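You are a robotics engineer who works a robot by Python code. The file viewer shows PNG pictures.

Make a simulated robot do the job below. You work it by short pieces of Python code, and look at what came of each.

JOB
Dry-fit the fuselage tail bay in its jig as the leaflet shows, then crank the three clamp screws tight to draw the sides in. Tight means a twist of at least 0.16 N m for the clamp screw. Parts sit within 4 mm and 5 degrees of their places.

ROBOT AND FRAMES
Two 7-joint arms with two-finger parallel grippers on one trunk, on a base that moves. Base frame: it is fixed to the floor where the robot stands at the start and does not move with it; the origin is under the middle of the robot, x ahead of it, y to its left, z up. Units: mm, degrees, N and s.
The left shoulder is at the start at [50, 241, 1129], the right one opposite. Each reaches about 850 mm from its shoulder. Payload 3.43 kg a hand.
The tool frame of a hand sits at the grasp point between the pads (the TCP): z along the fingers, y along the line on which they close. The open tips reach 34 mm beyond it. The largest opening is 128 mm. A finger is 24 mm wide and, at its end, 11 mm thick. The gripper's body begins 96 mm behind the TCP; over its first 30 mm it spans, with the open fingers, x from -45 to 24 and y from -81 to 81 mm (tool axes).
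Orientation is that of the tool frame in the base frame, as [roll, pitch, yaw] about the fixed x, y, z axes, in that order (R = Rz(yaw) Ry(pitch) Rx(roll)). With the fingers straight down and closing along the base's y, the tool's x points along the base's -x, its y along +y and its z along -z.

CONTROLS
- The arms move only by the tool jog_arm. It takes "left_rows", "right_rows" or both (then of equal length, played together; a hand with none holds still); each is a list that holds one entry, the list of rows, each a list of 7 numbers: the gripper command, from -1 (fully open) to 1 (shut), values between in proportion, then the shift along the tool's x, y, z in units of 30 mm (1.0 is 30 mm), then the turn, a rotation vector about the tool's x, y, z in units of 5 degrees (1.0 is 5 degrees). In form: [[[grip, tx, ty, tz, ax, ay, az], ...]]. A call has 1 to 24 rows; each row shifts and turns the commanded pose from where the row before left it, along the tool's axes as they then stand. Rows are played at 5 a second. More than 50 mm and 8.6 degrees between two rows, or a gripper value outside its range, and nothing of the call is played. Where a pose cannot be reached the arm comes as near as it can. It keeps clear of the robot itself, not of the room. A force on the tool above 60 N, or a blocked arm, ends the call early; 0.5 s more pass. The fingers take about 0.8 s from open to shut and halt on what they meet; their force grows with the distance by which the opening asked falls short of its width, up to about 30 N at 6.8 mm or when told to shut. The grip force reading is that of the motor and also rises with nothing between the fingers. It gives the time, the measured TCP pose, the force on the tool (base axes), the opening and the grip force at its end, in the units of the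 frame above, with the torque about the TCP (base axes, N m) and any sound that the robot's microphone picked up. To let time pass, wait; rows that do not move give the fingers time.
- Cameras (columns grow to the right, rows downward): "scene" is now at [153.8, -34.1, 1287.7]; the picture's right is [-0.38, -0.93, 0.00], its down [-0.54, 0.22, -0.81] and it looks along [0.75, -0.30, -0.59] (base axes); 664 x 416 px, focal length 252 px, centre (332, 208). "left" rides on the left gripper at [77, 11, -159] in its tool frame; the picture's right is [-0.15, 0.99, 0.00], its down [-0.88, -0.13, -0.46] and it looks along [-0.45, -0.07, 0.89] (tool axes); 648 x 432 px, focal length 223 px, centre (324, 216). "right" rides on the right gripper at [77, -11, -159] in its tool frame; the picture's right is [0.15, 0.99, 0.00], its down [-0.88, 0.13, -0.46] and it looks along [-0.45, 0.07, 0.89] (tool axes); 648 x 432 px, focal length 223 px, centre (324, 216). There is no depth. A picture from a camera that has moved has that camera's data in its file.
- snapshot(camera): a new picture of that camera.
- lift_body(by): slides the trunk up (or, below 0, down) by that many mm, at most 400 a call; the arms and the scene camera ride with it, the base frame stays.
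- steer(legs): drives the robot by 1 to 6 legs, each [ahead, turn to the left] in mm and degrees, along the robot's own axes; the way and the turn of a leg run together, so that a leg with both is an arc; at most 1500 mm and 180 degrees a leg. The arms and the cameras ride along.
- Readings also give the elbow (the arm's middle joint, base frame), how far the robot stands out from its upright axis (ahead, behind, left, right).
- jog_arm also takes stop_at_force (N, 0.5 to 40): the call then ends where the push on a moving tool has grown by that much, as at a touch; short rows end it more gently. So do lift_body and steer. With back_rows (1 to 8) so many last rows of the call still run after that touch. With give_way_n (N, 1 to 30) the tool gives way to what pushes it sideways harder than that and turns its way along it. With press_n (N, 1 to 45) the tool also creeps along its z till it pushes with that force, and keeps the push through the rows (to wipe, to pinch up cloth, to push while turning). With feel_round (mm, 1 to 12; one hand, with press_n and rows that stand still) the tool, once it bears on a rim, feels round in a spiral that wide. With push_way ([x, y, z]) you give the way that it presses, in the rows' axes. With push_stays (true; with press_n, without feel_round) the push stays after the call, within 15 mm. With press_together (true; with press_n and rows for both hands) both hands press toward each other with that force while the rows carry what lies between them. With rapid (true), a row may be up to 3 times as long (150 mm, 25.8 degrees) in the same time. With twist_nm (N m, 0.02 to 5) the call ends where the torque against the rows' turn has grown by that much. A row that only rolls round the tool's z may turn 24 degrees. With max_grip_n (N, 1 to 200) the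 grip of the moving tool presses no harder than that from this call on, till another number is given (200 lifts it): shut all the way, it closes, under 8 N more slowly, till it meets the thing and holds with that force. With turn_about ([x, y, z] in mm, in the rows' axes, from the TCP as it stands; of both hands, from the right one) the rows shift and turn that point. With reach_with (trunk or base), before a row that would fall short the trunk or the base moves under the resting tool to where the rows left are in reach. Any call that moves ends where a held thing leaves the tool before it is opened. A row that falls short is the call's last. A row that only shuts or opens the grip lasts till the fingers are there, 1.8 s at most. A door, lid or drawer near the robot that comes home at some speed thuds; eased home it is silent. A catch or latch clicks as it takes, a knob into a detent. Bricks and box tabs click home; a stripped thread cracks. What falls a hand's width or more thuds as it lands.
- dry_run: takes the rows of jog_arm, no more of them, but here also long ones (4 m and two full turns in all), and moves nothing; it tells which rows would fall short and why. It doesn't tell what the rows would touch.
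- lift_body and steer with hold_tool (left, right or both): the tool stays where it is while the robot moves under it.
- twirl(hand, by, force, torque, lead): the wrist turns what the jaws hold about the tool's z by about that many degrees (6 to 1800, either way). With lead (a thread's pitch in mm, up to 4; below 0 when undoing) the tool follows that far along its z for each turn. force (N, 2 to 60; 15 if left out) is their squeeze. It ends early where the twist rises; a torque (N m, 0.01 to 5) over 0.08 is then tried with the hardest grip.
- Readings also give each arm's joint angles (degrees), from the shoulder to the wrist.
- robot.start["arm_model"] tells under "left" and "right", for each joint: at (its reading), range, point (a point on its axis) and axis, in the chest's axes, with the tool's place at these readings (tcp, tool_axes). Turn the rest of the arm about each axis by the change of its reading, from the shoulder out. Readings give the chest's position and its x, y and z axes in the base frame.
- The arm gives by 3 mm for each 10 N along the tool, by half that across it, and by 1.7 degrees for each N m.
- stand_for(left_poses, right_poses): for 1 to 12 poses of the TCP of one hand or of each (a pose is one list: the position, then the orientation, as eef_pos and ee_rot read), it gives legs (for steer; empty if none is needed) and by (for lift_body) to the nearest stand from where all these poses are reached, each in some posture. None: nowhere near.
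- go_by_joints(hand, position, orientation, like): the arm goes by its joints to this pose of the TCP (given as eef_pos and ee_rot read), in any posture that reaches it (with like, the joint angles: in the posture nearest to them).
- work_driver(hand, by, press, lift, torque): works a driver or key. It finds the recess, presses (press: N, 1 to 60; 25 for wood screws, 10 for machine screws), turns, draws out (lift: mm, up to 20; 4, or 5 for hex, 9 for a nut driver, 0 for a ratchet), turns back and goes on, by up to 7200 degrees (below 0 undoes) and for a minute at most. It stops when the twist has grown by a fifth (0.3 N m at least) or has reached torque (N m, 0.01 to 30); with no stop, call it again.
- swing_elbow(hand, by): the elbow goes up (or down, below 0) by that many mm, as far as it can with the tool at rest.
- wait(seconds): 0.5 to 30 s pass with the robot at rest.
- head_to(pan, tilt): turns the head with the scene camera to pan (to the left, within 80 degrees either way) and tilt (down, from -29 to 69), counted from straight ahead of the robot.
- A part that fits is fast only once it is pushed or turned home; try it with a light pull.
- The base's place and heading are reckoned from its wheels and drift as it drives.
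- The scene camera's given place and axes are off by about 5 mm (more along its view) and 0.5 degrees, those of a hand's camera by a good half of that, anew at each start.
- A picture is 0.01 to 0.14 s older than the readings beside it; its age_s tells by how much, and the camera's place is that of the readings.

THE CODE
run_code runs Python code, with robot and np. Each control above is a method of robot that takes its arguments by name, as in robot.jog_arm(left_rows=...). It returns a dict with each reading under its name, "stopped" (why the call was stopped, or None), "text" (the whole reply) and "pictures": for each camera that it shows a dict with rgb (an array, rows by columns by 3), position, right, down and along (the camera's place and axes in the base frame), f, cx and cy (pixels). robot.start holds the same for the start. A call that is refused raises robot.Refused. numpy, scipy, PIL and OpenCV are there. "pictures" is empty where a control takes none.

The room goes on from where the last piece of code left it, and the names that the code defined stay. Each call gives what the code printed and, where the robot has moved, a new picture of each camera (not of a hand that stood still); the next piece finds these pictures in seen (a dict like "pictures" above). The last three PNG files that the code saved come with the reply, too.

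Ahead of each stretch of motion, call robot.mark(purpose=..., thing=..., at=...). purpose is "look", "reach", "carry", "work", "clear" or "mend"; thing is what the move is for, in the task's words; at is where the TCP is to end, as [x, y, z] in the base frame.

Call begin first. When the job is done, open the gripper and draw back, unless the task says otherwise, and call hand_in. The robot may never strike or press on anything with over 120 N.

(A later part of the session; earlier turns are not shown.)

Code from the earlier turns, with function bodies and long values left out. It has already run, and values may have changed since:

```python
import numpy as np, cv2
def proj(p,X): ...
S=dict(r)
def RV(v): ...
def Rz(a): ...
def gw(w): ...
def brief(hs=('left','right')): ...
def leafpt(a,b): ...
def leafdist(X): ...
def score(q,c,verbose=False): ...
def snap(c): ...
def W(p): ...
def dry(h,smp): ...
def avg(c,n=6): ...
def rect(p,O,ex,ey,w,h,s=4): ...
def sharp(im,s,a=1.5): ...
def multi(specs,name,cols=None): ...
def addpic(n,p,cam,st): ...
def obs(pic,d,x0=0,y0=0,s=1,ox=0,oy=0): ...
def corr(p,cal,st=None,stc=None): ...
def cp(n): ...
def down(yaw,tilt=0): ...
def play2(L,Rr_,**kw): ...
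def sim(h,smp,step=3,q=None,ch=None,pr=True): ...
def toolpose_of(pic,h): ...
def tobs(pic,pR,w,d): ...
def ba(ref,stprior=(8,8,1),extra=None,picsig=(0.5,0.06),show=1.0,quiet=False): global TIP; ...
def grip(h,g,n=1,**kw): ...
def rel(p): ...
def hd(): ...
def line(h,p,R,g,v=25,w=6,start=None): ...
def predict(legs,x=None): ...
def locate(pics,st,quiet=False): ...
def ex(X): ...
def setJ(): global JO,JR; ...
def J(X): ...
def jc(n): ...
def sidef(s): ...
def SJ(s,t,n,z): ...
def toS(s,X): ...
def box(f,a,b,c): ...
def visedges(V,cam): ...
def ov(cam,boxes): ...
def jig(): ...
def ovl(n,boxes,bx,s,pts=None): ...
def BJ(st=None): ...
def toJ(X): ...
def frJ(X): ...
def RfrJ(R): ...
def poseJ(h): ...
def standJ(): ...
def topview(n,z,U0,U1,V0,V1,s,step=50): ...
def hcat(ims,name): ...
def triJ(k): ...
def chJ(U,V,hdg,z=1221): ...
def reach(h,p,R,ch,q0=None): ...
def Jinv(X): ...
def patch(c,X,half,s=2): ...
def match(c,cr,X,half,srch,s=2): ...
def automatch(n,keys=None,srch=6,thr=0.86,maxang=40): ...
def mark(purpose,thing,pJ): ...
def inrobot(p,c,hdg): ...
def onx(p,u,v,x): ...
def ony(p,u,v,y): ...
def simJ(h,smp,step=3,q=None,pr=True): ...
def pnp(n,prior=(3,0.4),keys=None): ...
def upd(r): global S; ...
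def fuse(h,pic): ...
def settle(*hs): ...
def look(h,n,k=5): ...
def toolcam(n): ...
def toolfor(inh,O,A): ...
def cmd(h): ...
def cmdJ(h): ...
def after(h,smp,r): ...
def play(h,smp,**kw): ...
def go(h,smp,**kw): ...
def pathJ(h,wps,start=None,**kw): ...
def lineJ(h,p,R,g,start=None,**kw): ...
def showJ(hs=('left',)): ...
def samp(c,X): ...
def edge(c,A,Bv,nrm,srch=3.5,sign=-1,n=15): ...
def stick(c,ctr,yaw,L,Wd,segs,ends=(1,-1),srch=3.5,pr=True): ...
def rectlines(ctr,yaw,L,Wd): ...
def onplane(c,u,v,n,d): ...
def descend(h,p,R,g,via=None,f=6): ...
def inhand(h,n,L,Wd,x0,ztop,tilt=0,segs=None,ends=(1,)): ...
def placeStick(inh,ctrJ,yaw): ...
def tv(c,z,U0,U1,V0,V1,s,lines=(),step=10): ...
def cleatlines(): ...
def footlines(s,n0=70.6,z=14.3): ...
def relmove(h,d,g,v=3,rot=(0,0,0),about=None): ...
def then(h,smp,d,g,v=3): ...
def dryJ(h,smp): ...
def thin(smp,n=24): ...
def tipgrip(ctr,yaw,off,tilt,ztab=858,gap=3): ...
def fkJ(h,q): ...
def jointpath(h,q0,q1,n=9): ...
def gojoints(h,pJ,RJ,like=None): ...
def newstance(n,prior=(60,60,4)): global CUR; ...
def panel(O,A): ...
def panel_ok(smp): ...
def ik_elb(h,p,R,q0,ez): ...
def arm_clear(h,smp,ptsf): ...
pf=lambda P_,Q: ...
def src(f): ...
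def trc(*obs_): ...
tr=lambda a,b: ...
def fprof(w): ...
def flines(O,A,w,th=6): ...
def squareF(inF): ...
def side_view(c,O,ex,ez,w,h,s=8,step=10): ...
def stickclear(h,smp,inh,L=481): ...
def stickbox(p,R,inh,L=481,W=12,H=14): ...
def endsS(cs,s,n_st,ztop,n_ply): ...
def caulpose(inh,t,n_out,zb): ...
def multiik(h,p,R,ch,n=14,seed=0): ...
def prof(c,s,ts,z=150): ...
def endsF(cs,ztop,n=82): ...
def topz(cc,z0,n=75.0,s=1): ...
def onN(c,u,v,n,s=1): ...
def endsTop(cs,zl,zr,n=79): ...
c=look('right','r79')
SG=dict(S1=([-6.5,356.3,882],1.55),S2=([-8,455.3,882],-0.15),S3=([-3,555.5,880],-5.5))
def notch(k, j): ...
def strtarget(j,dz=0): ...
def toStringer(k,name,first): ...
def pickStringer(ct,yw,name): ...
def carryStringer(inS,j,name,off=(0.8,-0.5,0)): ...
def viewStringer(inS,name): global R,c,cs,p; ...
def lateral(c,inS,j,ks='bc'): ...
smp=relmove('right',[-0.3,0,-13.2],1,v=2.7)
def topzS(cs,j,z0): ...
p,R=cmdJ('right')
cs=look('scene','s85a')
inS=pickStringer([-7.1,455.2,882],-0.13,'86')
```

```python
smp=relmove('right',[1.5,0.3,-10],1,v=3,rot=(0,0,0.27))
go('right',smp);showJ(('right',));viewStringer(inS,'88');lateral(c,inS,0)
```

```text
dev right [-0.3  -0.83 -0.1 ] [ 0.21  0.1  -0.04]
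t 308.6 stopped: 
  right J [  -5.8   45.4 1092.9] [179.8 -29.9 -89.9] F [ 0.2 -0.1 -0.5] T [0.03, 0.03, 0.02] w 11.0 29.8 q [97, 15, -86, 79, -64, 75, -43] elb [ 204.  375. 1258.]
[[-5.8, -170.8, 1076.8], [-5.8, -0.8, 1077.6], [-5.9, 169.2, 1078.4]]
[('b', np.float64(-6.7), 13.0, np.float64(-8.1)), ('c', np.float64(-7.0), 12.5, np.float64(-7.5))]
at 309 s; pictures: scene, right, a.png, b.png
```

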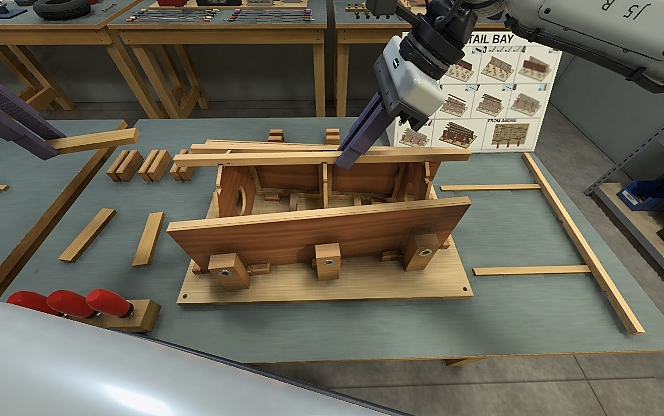

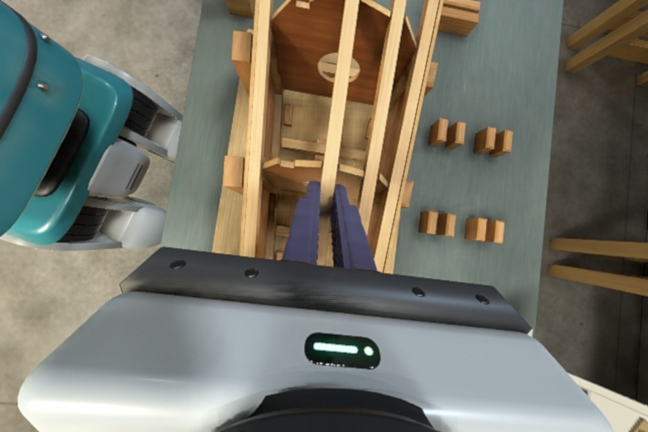

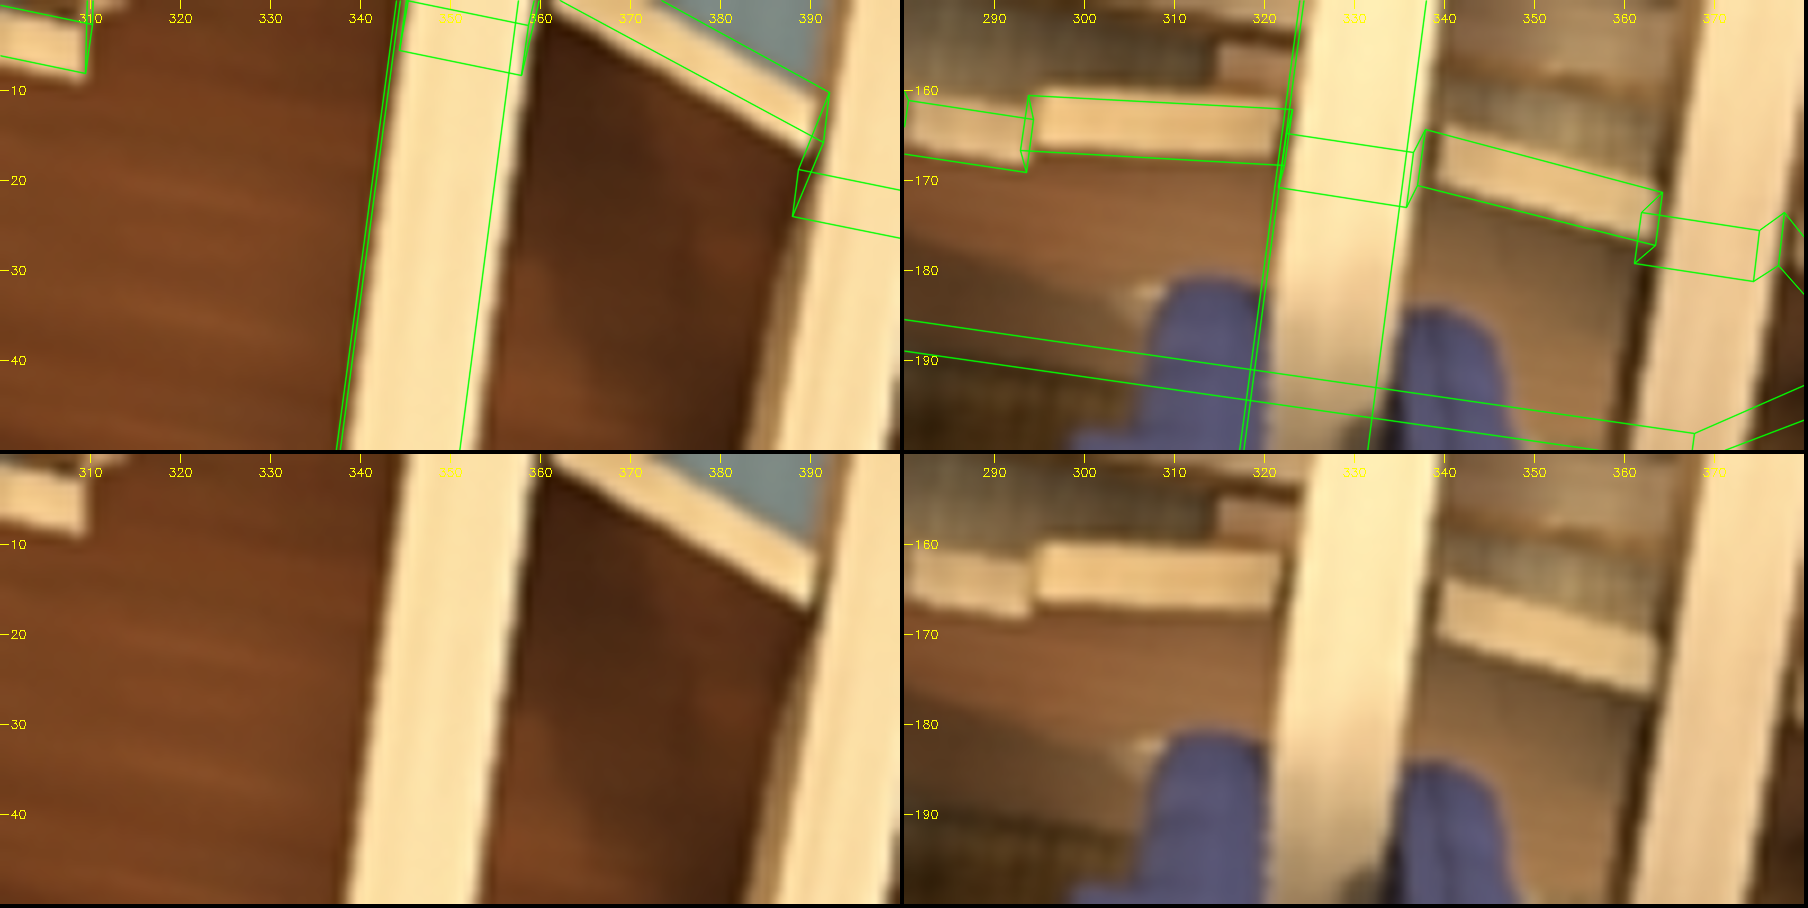

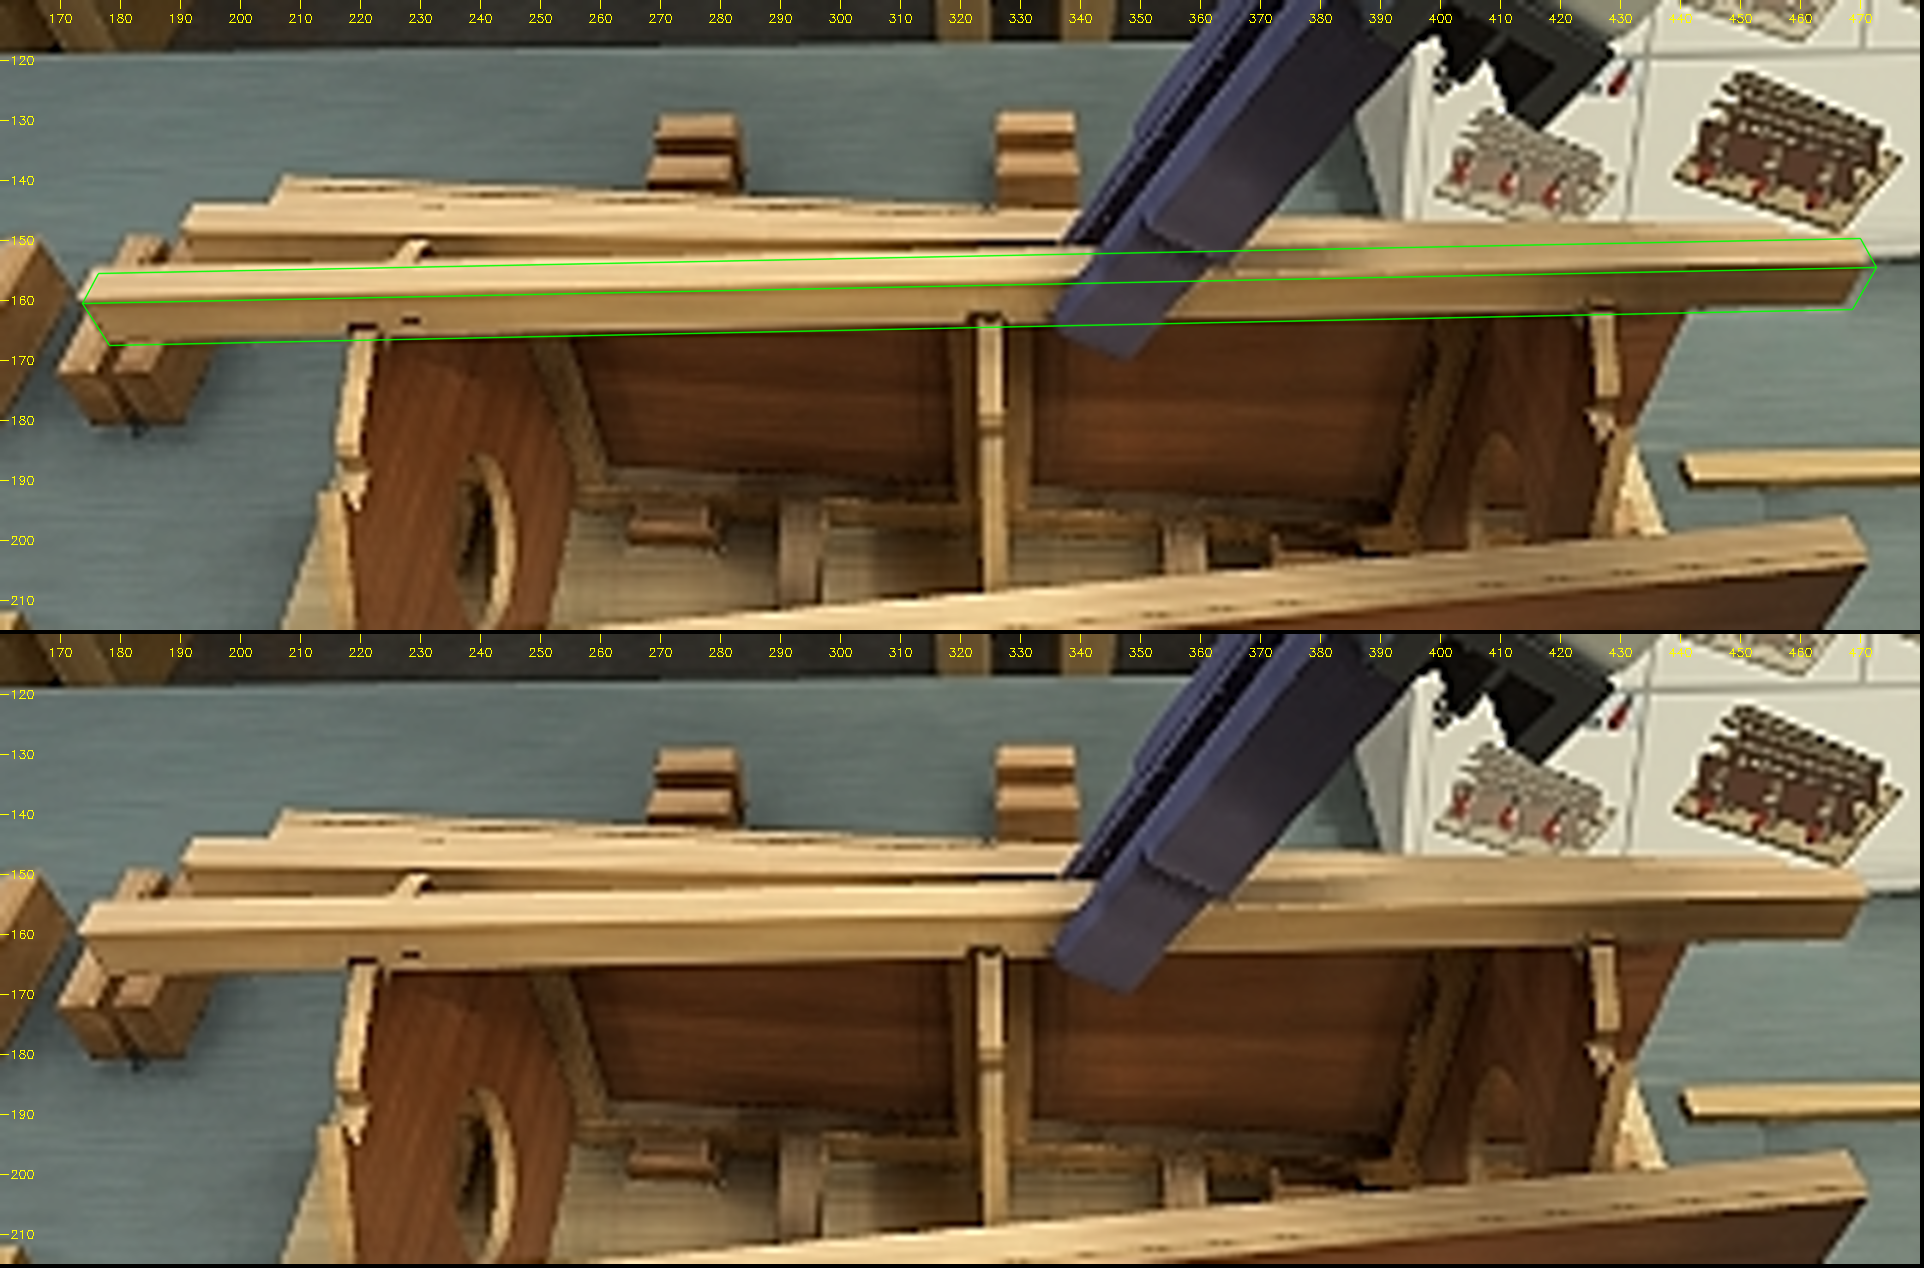

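```python
smp=relmove('right',[-0.3,0.3,-11.7],1,v=2.5,rot=(-0.1,0,-0.05))
go('right',smp,stop_at_force=4);showJ(('right',));viewStringer(inS,'89');lateral(c,inS,0);topzS(cs,0,1068)
```

```text
dev right [-0.54 -1.47 -0.13] [-0.15  0.12  0.06]
t 310.0 stopped: 
  right J [  -6.5   44.8 1081.1] [179.7 -30.3 -89.8] F [-0.1  1.2  0.6] T [-0.02, -0.05, 0.07] w 11.0 29.4 q [96, 16, -86, 79, -65, 74, -44] elb [ 206.  374. 1251.]
[[-6.3, -171.5, 1066.5], [-6.5, -1.6, 1066.1], [-6.6, 168.4, 1065.8]]
[('b', np.float64(-7.3), 13.1, np.float64(-8.1)), ('c', np.float64(-7.7), 12.4, np.float64(-7.5))]
[(-224, 1066.5, 51), (-189, 1065.9, 33), (-119, 1066.5, 42), (101, 1066.2, 24), (141, 1067.5, 32), (201, 1066.4, 35)]
at 310 s; pictures: scene, right, a.png, b.png
```

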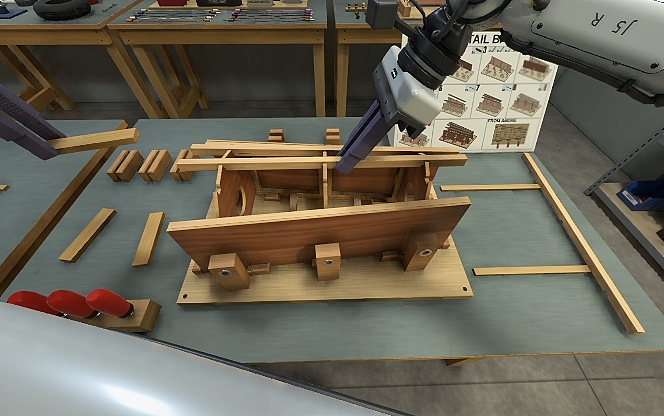

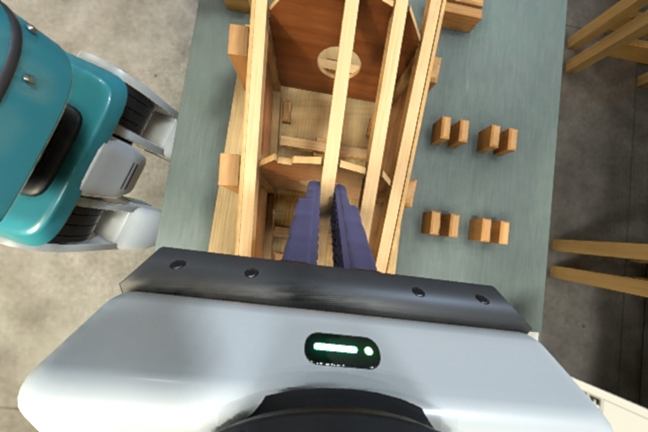

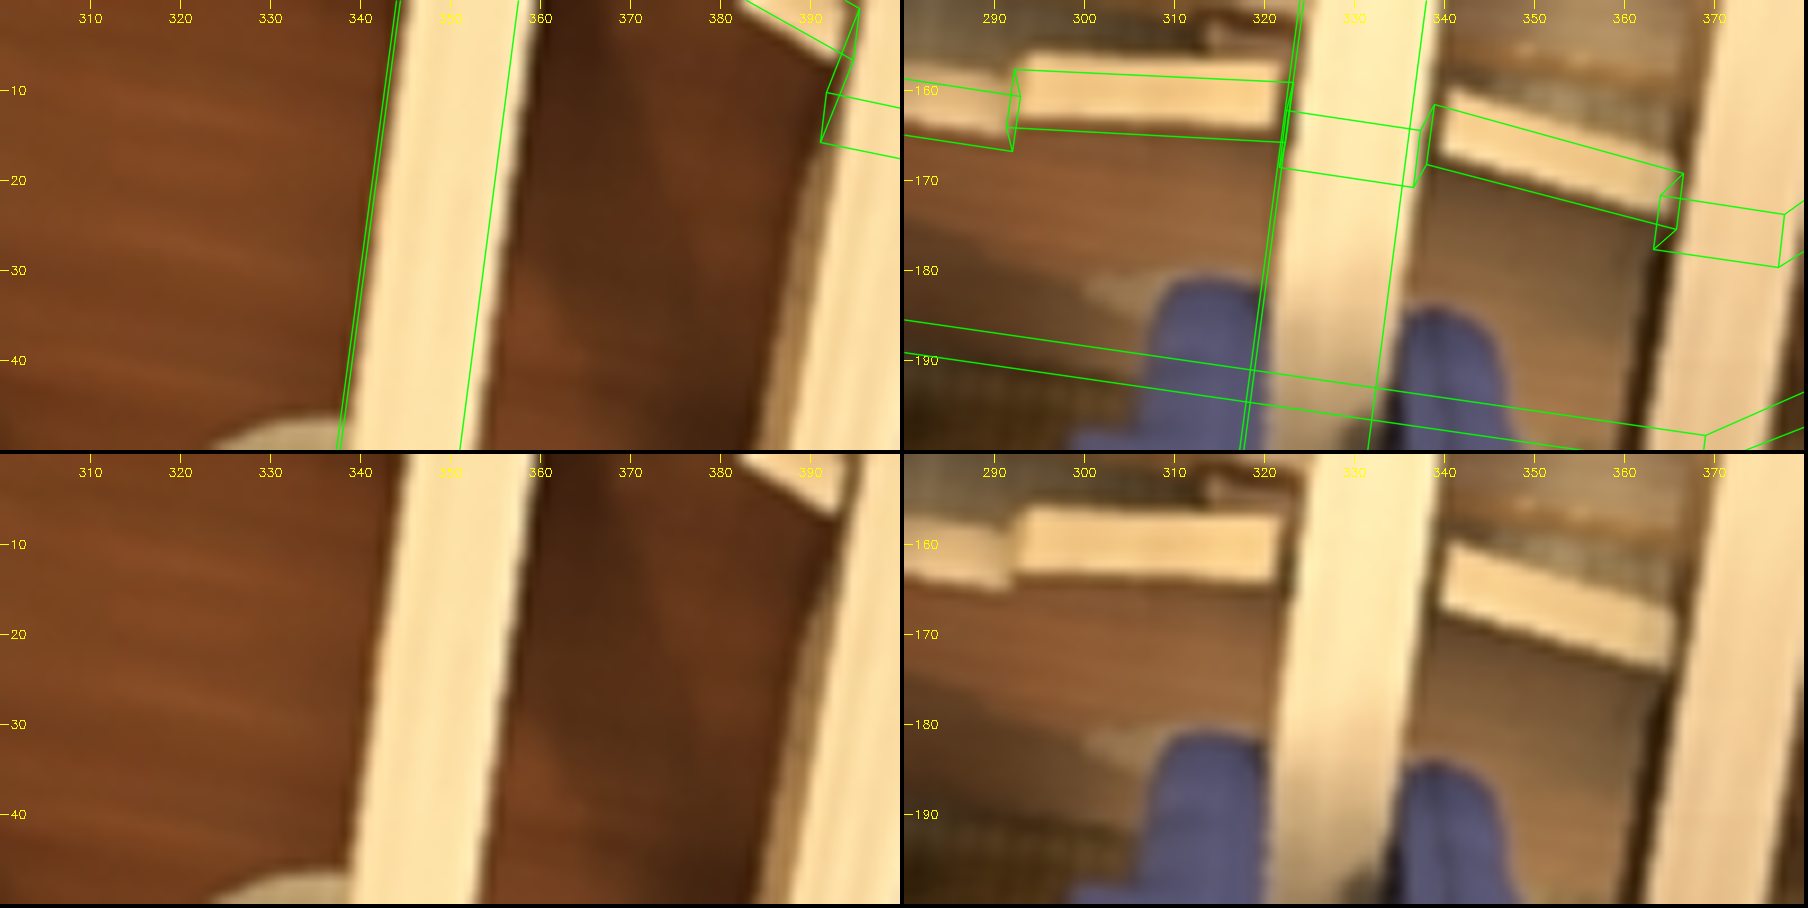

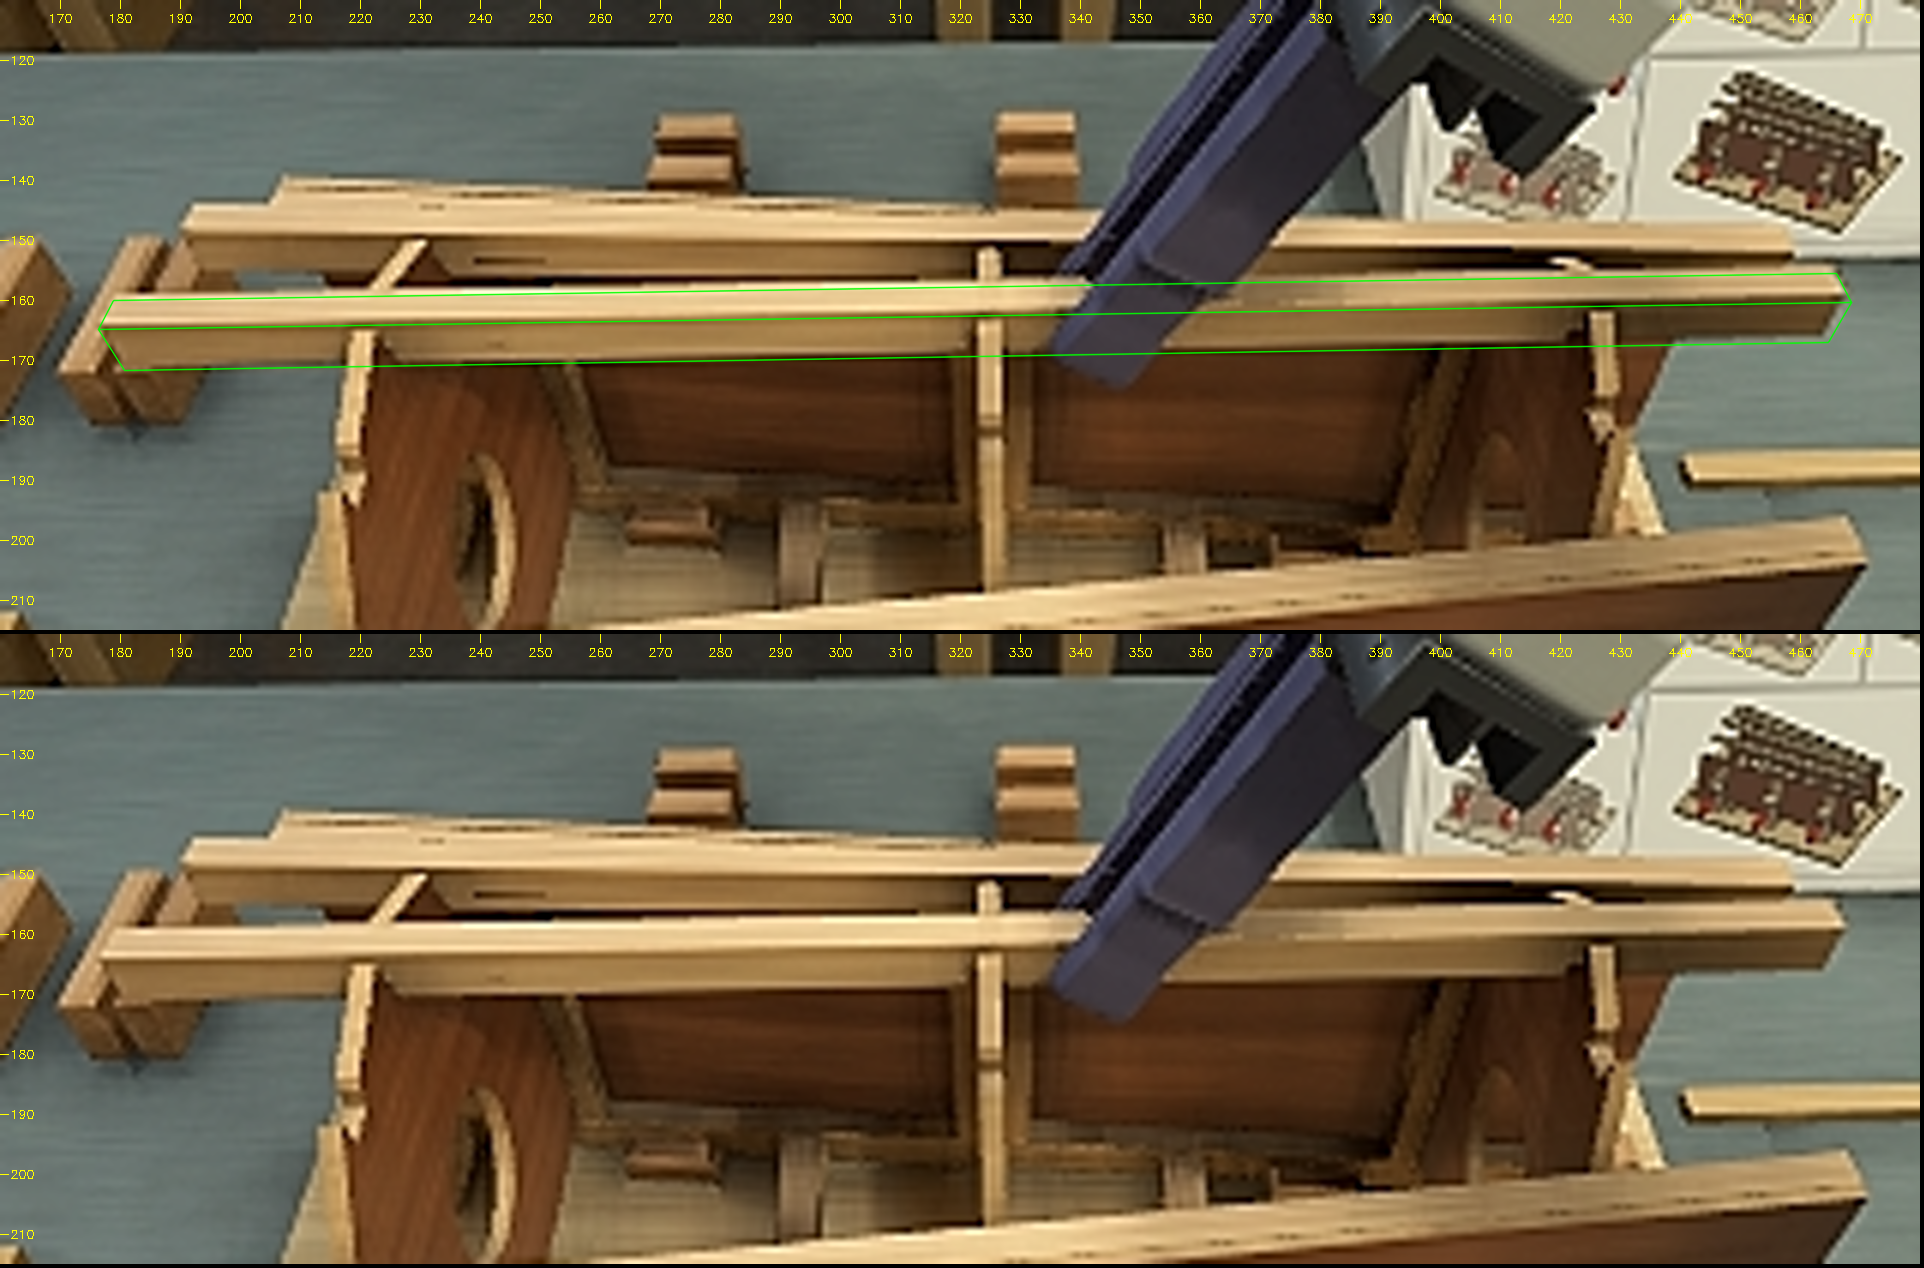

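```python
def vmeas(n,U,V,z,L=25):
    c=jc(n);ex=Rz(-5.5)[:,0];ey=Rz(-5.5)[:,1];X=np.array([U,V,z])
    a=edge(c,X-ex*L+ey*6,X+ex*L+ey*6,ey,7);b=edge(c,X-ex*L-ey*6,X+ex*L-ey*6,-ey,7)
    o=c['position'];uv=proj(c,X);ok=0<uv[0]<c['rgb'].shape[1] and 5<uv[1]<265 or n[0]=='s'
    return (V+(a[0]-b[0])/2,(V-o[1])/(o[2]-z),12+a[0]+b[0],min(a[1],b[1]),ok)
for U in(-190,-150,-70,-20,40,140):
    V=555.5-(U+3)*np.tan(np.radians(5.5));rows=[]
    for n in('r70','r71','r72','r80','r81','r85','r86'):
        m=vmeas(n,U,V,879)
        if m[4] and m[3]>12 and 10.5<m[2]<15: rows.append(m[:2])
    rows=np.array(rows)
    if len(rows)>2:
        k,b=np.polyfit(rows[:,1],rows[:,0],1);print(U,'V',round(b,1),'z',round(879+k,1),np.round(rows,2).tolist())
multi([(jc('r80'),(440,0,580,290),4),(jc('r85'),(370,0,480,290),4),(cs,(500,140,664,345),5)],'a.png')
```

```text
-190 V 577.3 z 877.1 [[575.16, 0.95], [575.41, 1.15], [576.46, 0.53]]
-150 V 572.3 z 878.3 [[571.9, 0.4], [571.4, 0.94], [571.75, 1.13], [572.4, 0.51], [571.45, 0.65]]
-70 V 563.7 z 879.0 [[563.6, 0.38], [563.1, 1.1], [563.7, 1.32], [563.75, 0.91], [564.55, 1.1], [564.15, 0.48], [563.4, 0.61]]
-20 V 558.2 z 880.0 [[558.59, 0.37], [558.74, 1.08], [559.49, 1.29], [558.99, 0.89], [559.99, 1.07], [558.99, 0.46], [558.39, 0.59]]
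40 V 551.3 z 881.5 [[552.26, 0.35], [553.51, 1.05], [554.66, 1.26], [553.21, 0.86], [554.51, 1.04], [552.76, 0.43], [552.31, 0.56]]
at 310 s; pictures: a.png
```

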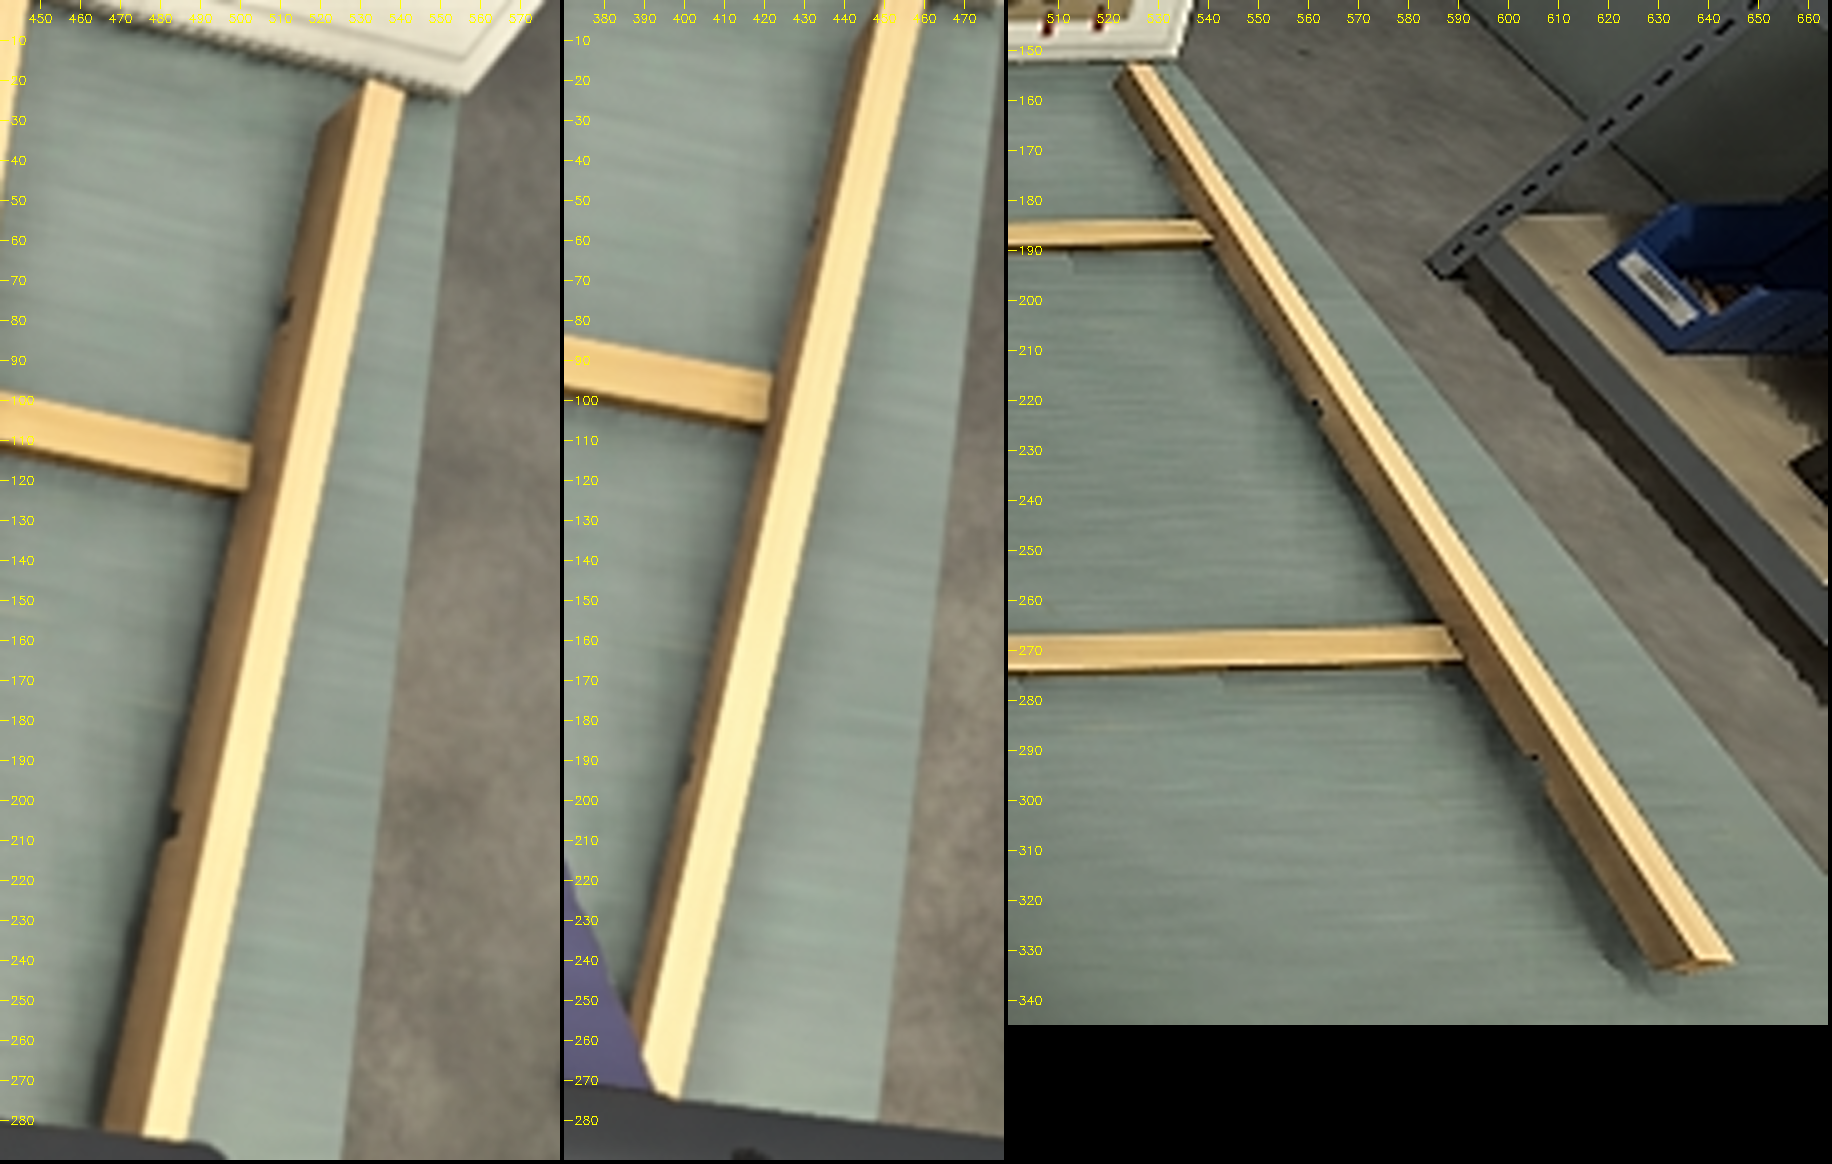

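```python
p,R=cmdJ('right')
mark('clear','stringer',p+[0,10,60])
grip('right',gw(20))
SG['S3']=([-4.5,556.0,879.5],-6.4)
m=toStringer('S3','90',p+[0,4,26]);topzS(jc('s90'),0,1066)
for U in(-150,-70,-20): print(U,vmeas('r90',U,556-(U+4.5)*np.tan(np.radians(6.4)),879.5+(U+4.5)*0.0245))
```

```text
22
0 [ 97  16 -86  80 -64  74 -43] 0.0 tcp [  -6.   47. 1090.] elb [ 206.  376. 1255.]
3 [100  18 -85  81 -64  76 -39] 0.0 tcp [  -6.   63. 1117.] elb [ 215.  387. 1269.]
6 [104  35 -87  97 -69  70 -17] 0.0 tcp [  10.  142. 1127.] elb [ 274.  456. 1280.]
9 [107  49 -90 109 -76  68   2] 0.0 tcp [  30.  223. 1126.] elb [ 339.  501. 1282.]
12 [110  61 -93 115 -84  70  19] 0.0 tcp [  47.  308. 1119.] elb [ 397.  525. 1273.]
15 [105  71 -97 110 -91  66  16] 0.0 tcp [  45.  414. 1071.] elb [ 442.  538. 1247.]
18 [ 100   74 -101   98  -94   59   14] 0.0 tcp [  40.  522. 1019.] elb [ 458.  540. 1232.]
21 [  91   72 -105   92  -97   47   14] 0.0 tcp [ 39. 551. 939.] elb [ 448.  540. 1215.]
 dev right [-0.65 -0.67  1.49] [-0.   -0.13 -0.24]
t 315.5 stopped: 
  right J [ 38.6 550.4 940.2] [180.  -29.9 173.4] F [-0.6 -0.4 -0.3] T [0.01, 0.02, -0.01] w 26.4 0.0 q [92, 72, -106, 92, -98, 47, 15] elb [ 446.  541. 1221.]
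stick [ -5.  557.6 879.5] -6.47 widths [12.2 12.4 12.4] grad [41.3 53.5 51.7] ends [0.  1.9]
[(-224, 1066.3, 49), (-189, 1066.4, 26), (-119, 1066.2, 40), (101, 1066.0, 29), (141, 1067.3, 46), (201, 1066.1, 29)]
-150 (np.float64(574.2704399370427), np.float64(0.1461571349247858), 12.499999999999934, 49.67876052856445, np.True_)
-70 (np.float64(565.0470021709712), np.float64(0.11017680355280142), 12.599999999999934, 51.53861999511719, np.True_)
-20 (np.float64(559.2886035671763), np.float64(0.08739092874812102), 12.499999999999934, 49.706031799316406, np.True_)
at 315 s; pictures: scene, right
```

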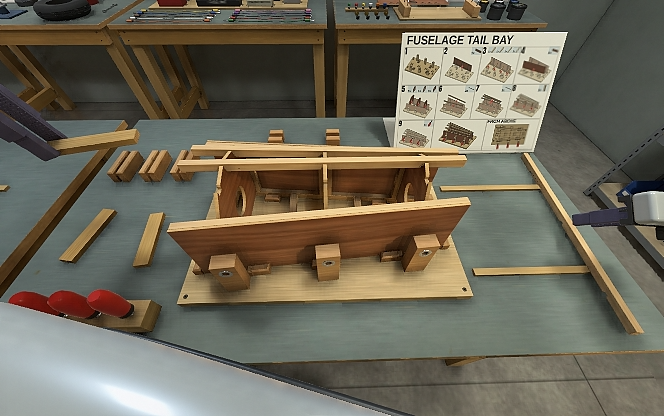

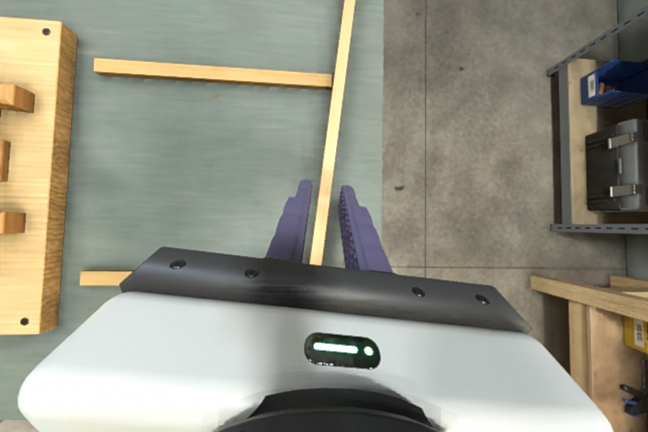

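```python
inS=pickStringer([-4.5,556.9,879.5],-6.45,'91')
inS=(inS[0],inS[1]@RV([0,1.4,0]));p,R=poseJ('right');print(inS[0],(R@inS[1])[:,0]*100)
assert 10.5<S['right_width']<12.5
carryStringer(inS,1,'92',off=(1.2,0,0));lateral(c,inS,1);topzS(cs,1,1078)
print([np.round(notch(k,1),1).tolist() for k in 'bca'])
```

```text
dev right [-1.02 -0.27 -0.68] [ 0.06  0.01 -0.12]
t 317.7 stopped: 
  right J [ 38.2 551.7 896. ] [179.9 -30.  173.5] F [-0.   0.7 -0.3] T [0.02, -0.02, 0.01] w 11.2 29.9 q [89, 70, -111, 90, -99, 40, 16] elb [ 437.  538. 1211.]
stick [ -4.4 557.7 879.5] -6.36 widths [12.2 12.4 12.4] grad [59.4 61.3 61.5] ends []
[29.   0.  35.8] [-99.3  11.4  -2.4]
26
0 [  90   70 -110   90  -98   40   15] 0.0 tcp [ 39. 552. 903.] elb [ 438.  538. 1212.]
4 [ 101   73 -105  101  -98   57   22] 0.0 tcp [  39.  512. 1005.] elb [ 453.  539. 1235.]
8 [113  67 -99 110 -92  72  31] 0.0 tcp [  39.  414. 1114.] elb [ 428.  532. 1270.]
12 [114  57 -94 114 -85  71  27] 0.0 tcp [  38.  291. 1141.] elb [ 381.  516. 1293.]
16 [109  48 -90 110 -74  68   3] 0.0 tcp [  37.  206. 1142.] elb [ 336.  496. 1292.]
20 [104  35 -85 100 -65  71 -21] 0.0 tcp [  35.  122. 1143.] elb [ 274.  454. 1285.]
24 [ 98  21 -84  89 -62  74 -40] 0.0 tcp [  34.   48. 1111.] elb [ 220.  397. 1263.]
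25 [ 97  20 -85  90 -64  73 -40] 0.0 tcp [  34.   44. 1093.] elb [ 219.  397. 1255.]
[2000, 2000, 2000, 2000, 2000, 2000, 2000, 2000, 2000, 2000, 2000, 2000, 1108, 1108, 1109, 1109, 1110, 1110, 1111, 1111, 1112, 1113, 1114, 1108, 1082, 1064]
 dev right [ 2.47 -2.08 -2.03] [0.21 0.21 0.01]
t 323.8 stopped: 
  right J [  36.5   42.3 1091.4] [179.8 -31.2 -87.4] F [0.1 0.4 0.3] T [0.02, 0.02, 0.01] w 11.2 30.1 q [96, 20, -85, 91, -65, 72, -40] elb [ 218.  398. 1258.]
[[45.7, -170.8, 1075.1], [38.4, -1.0, 1075.8], [31.0, 168.9, 1076.5]]
[('b', np.float64(44.4), 12.4, np.float64(41.9)), ('c', np.float64(37.2), 12.5, np.float64(35.0))]
[(-224, 1073.2, 38), (-189, 1073.0, 40), (-119, 1072.8, 29), (101, 1073.1, 16), (141, 1073.8, 24), (201, 1074.3, 52)]
[[41.9, -168.8, 1046.0], [35.0, 1.9, 1046.0], [27.3, 170.0, 1046.0]]
at 324 s; pictures: scene, right, a.png, b.png
```

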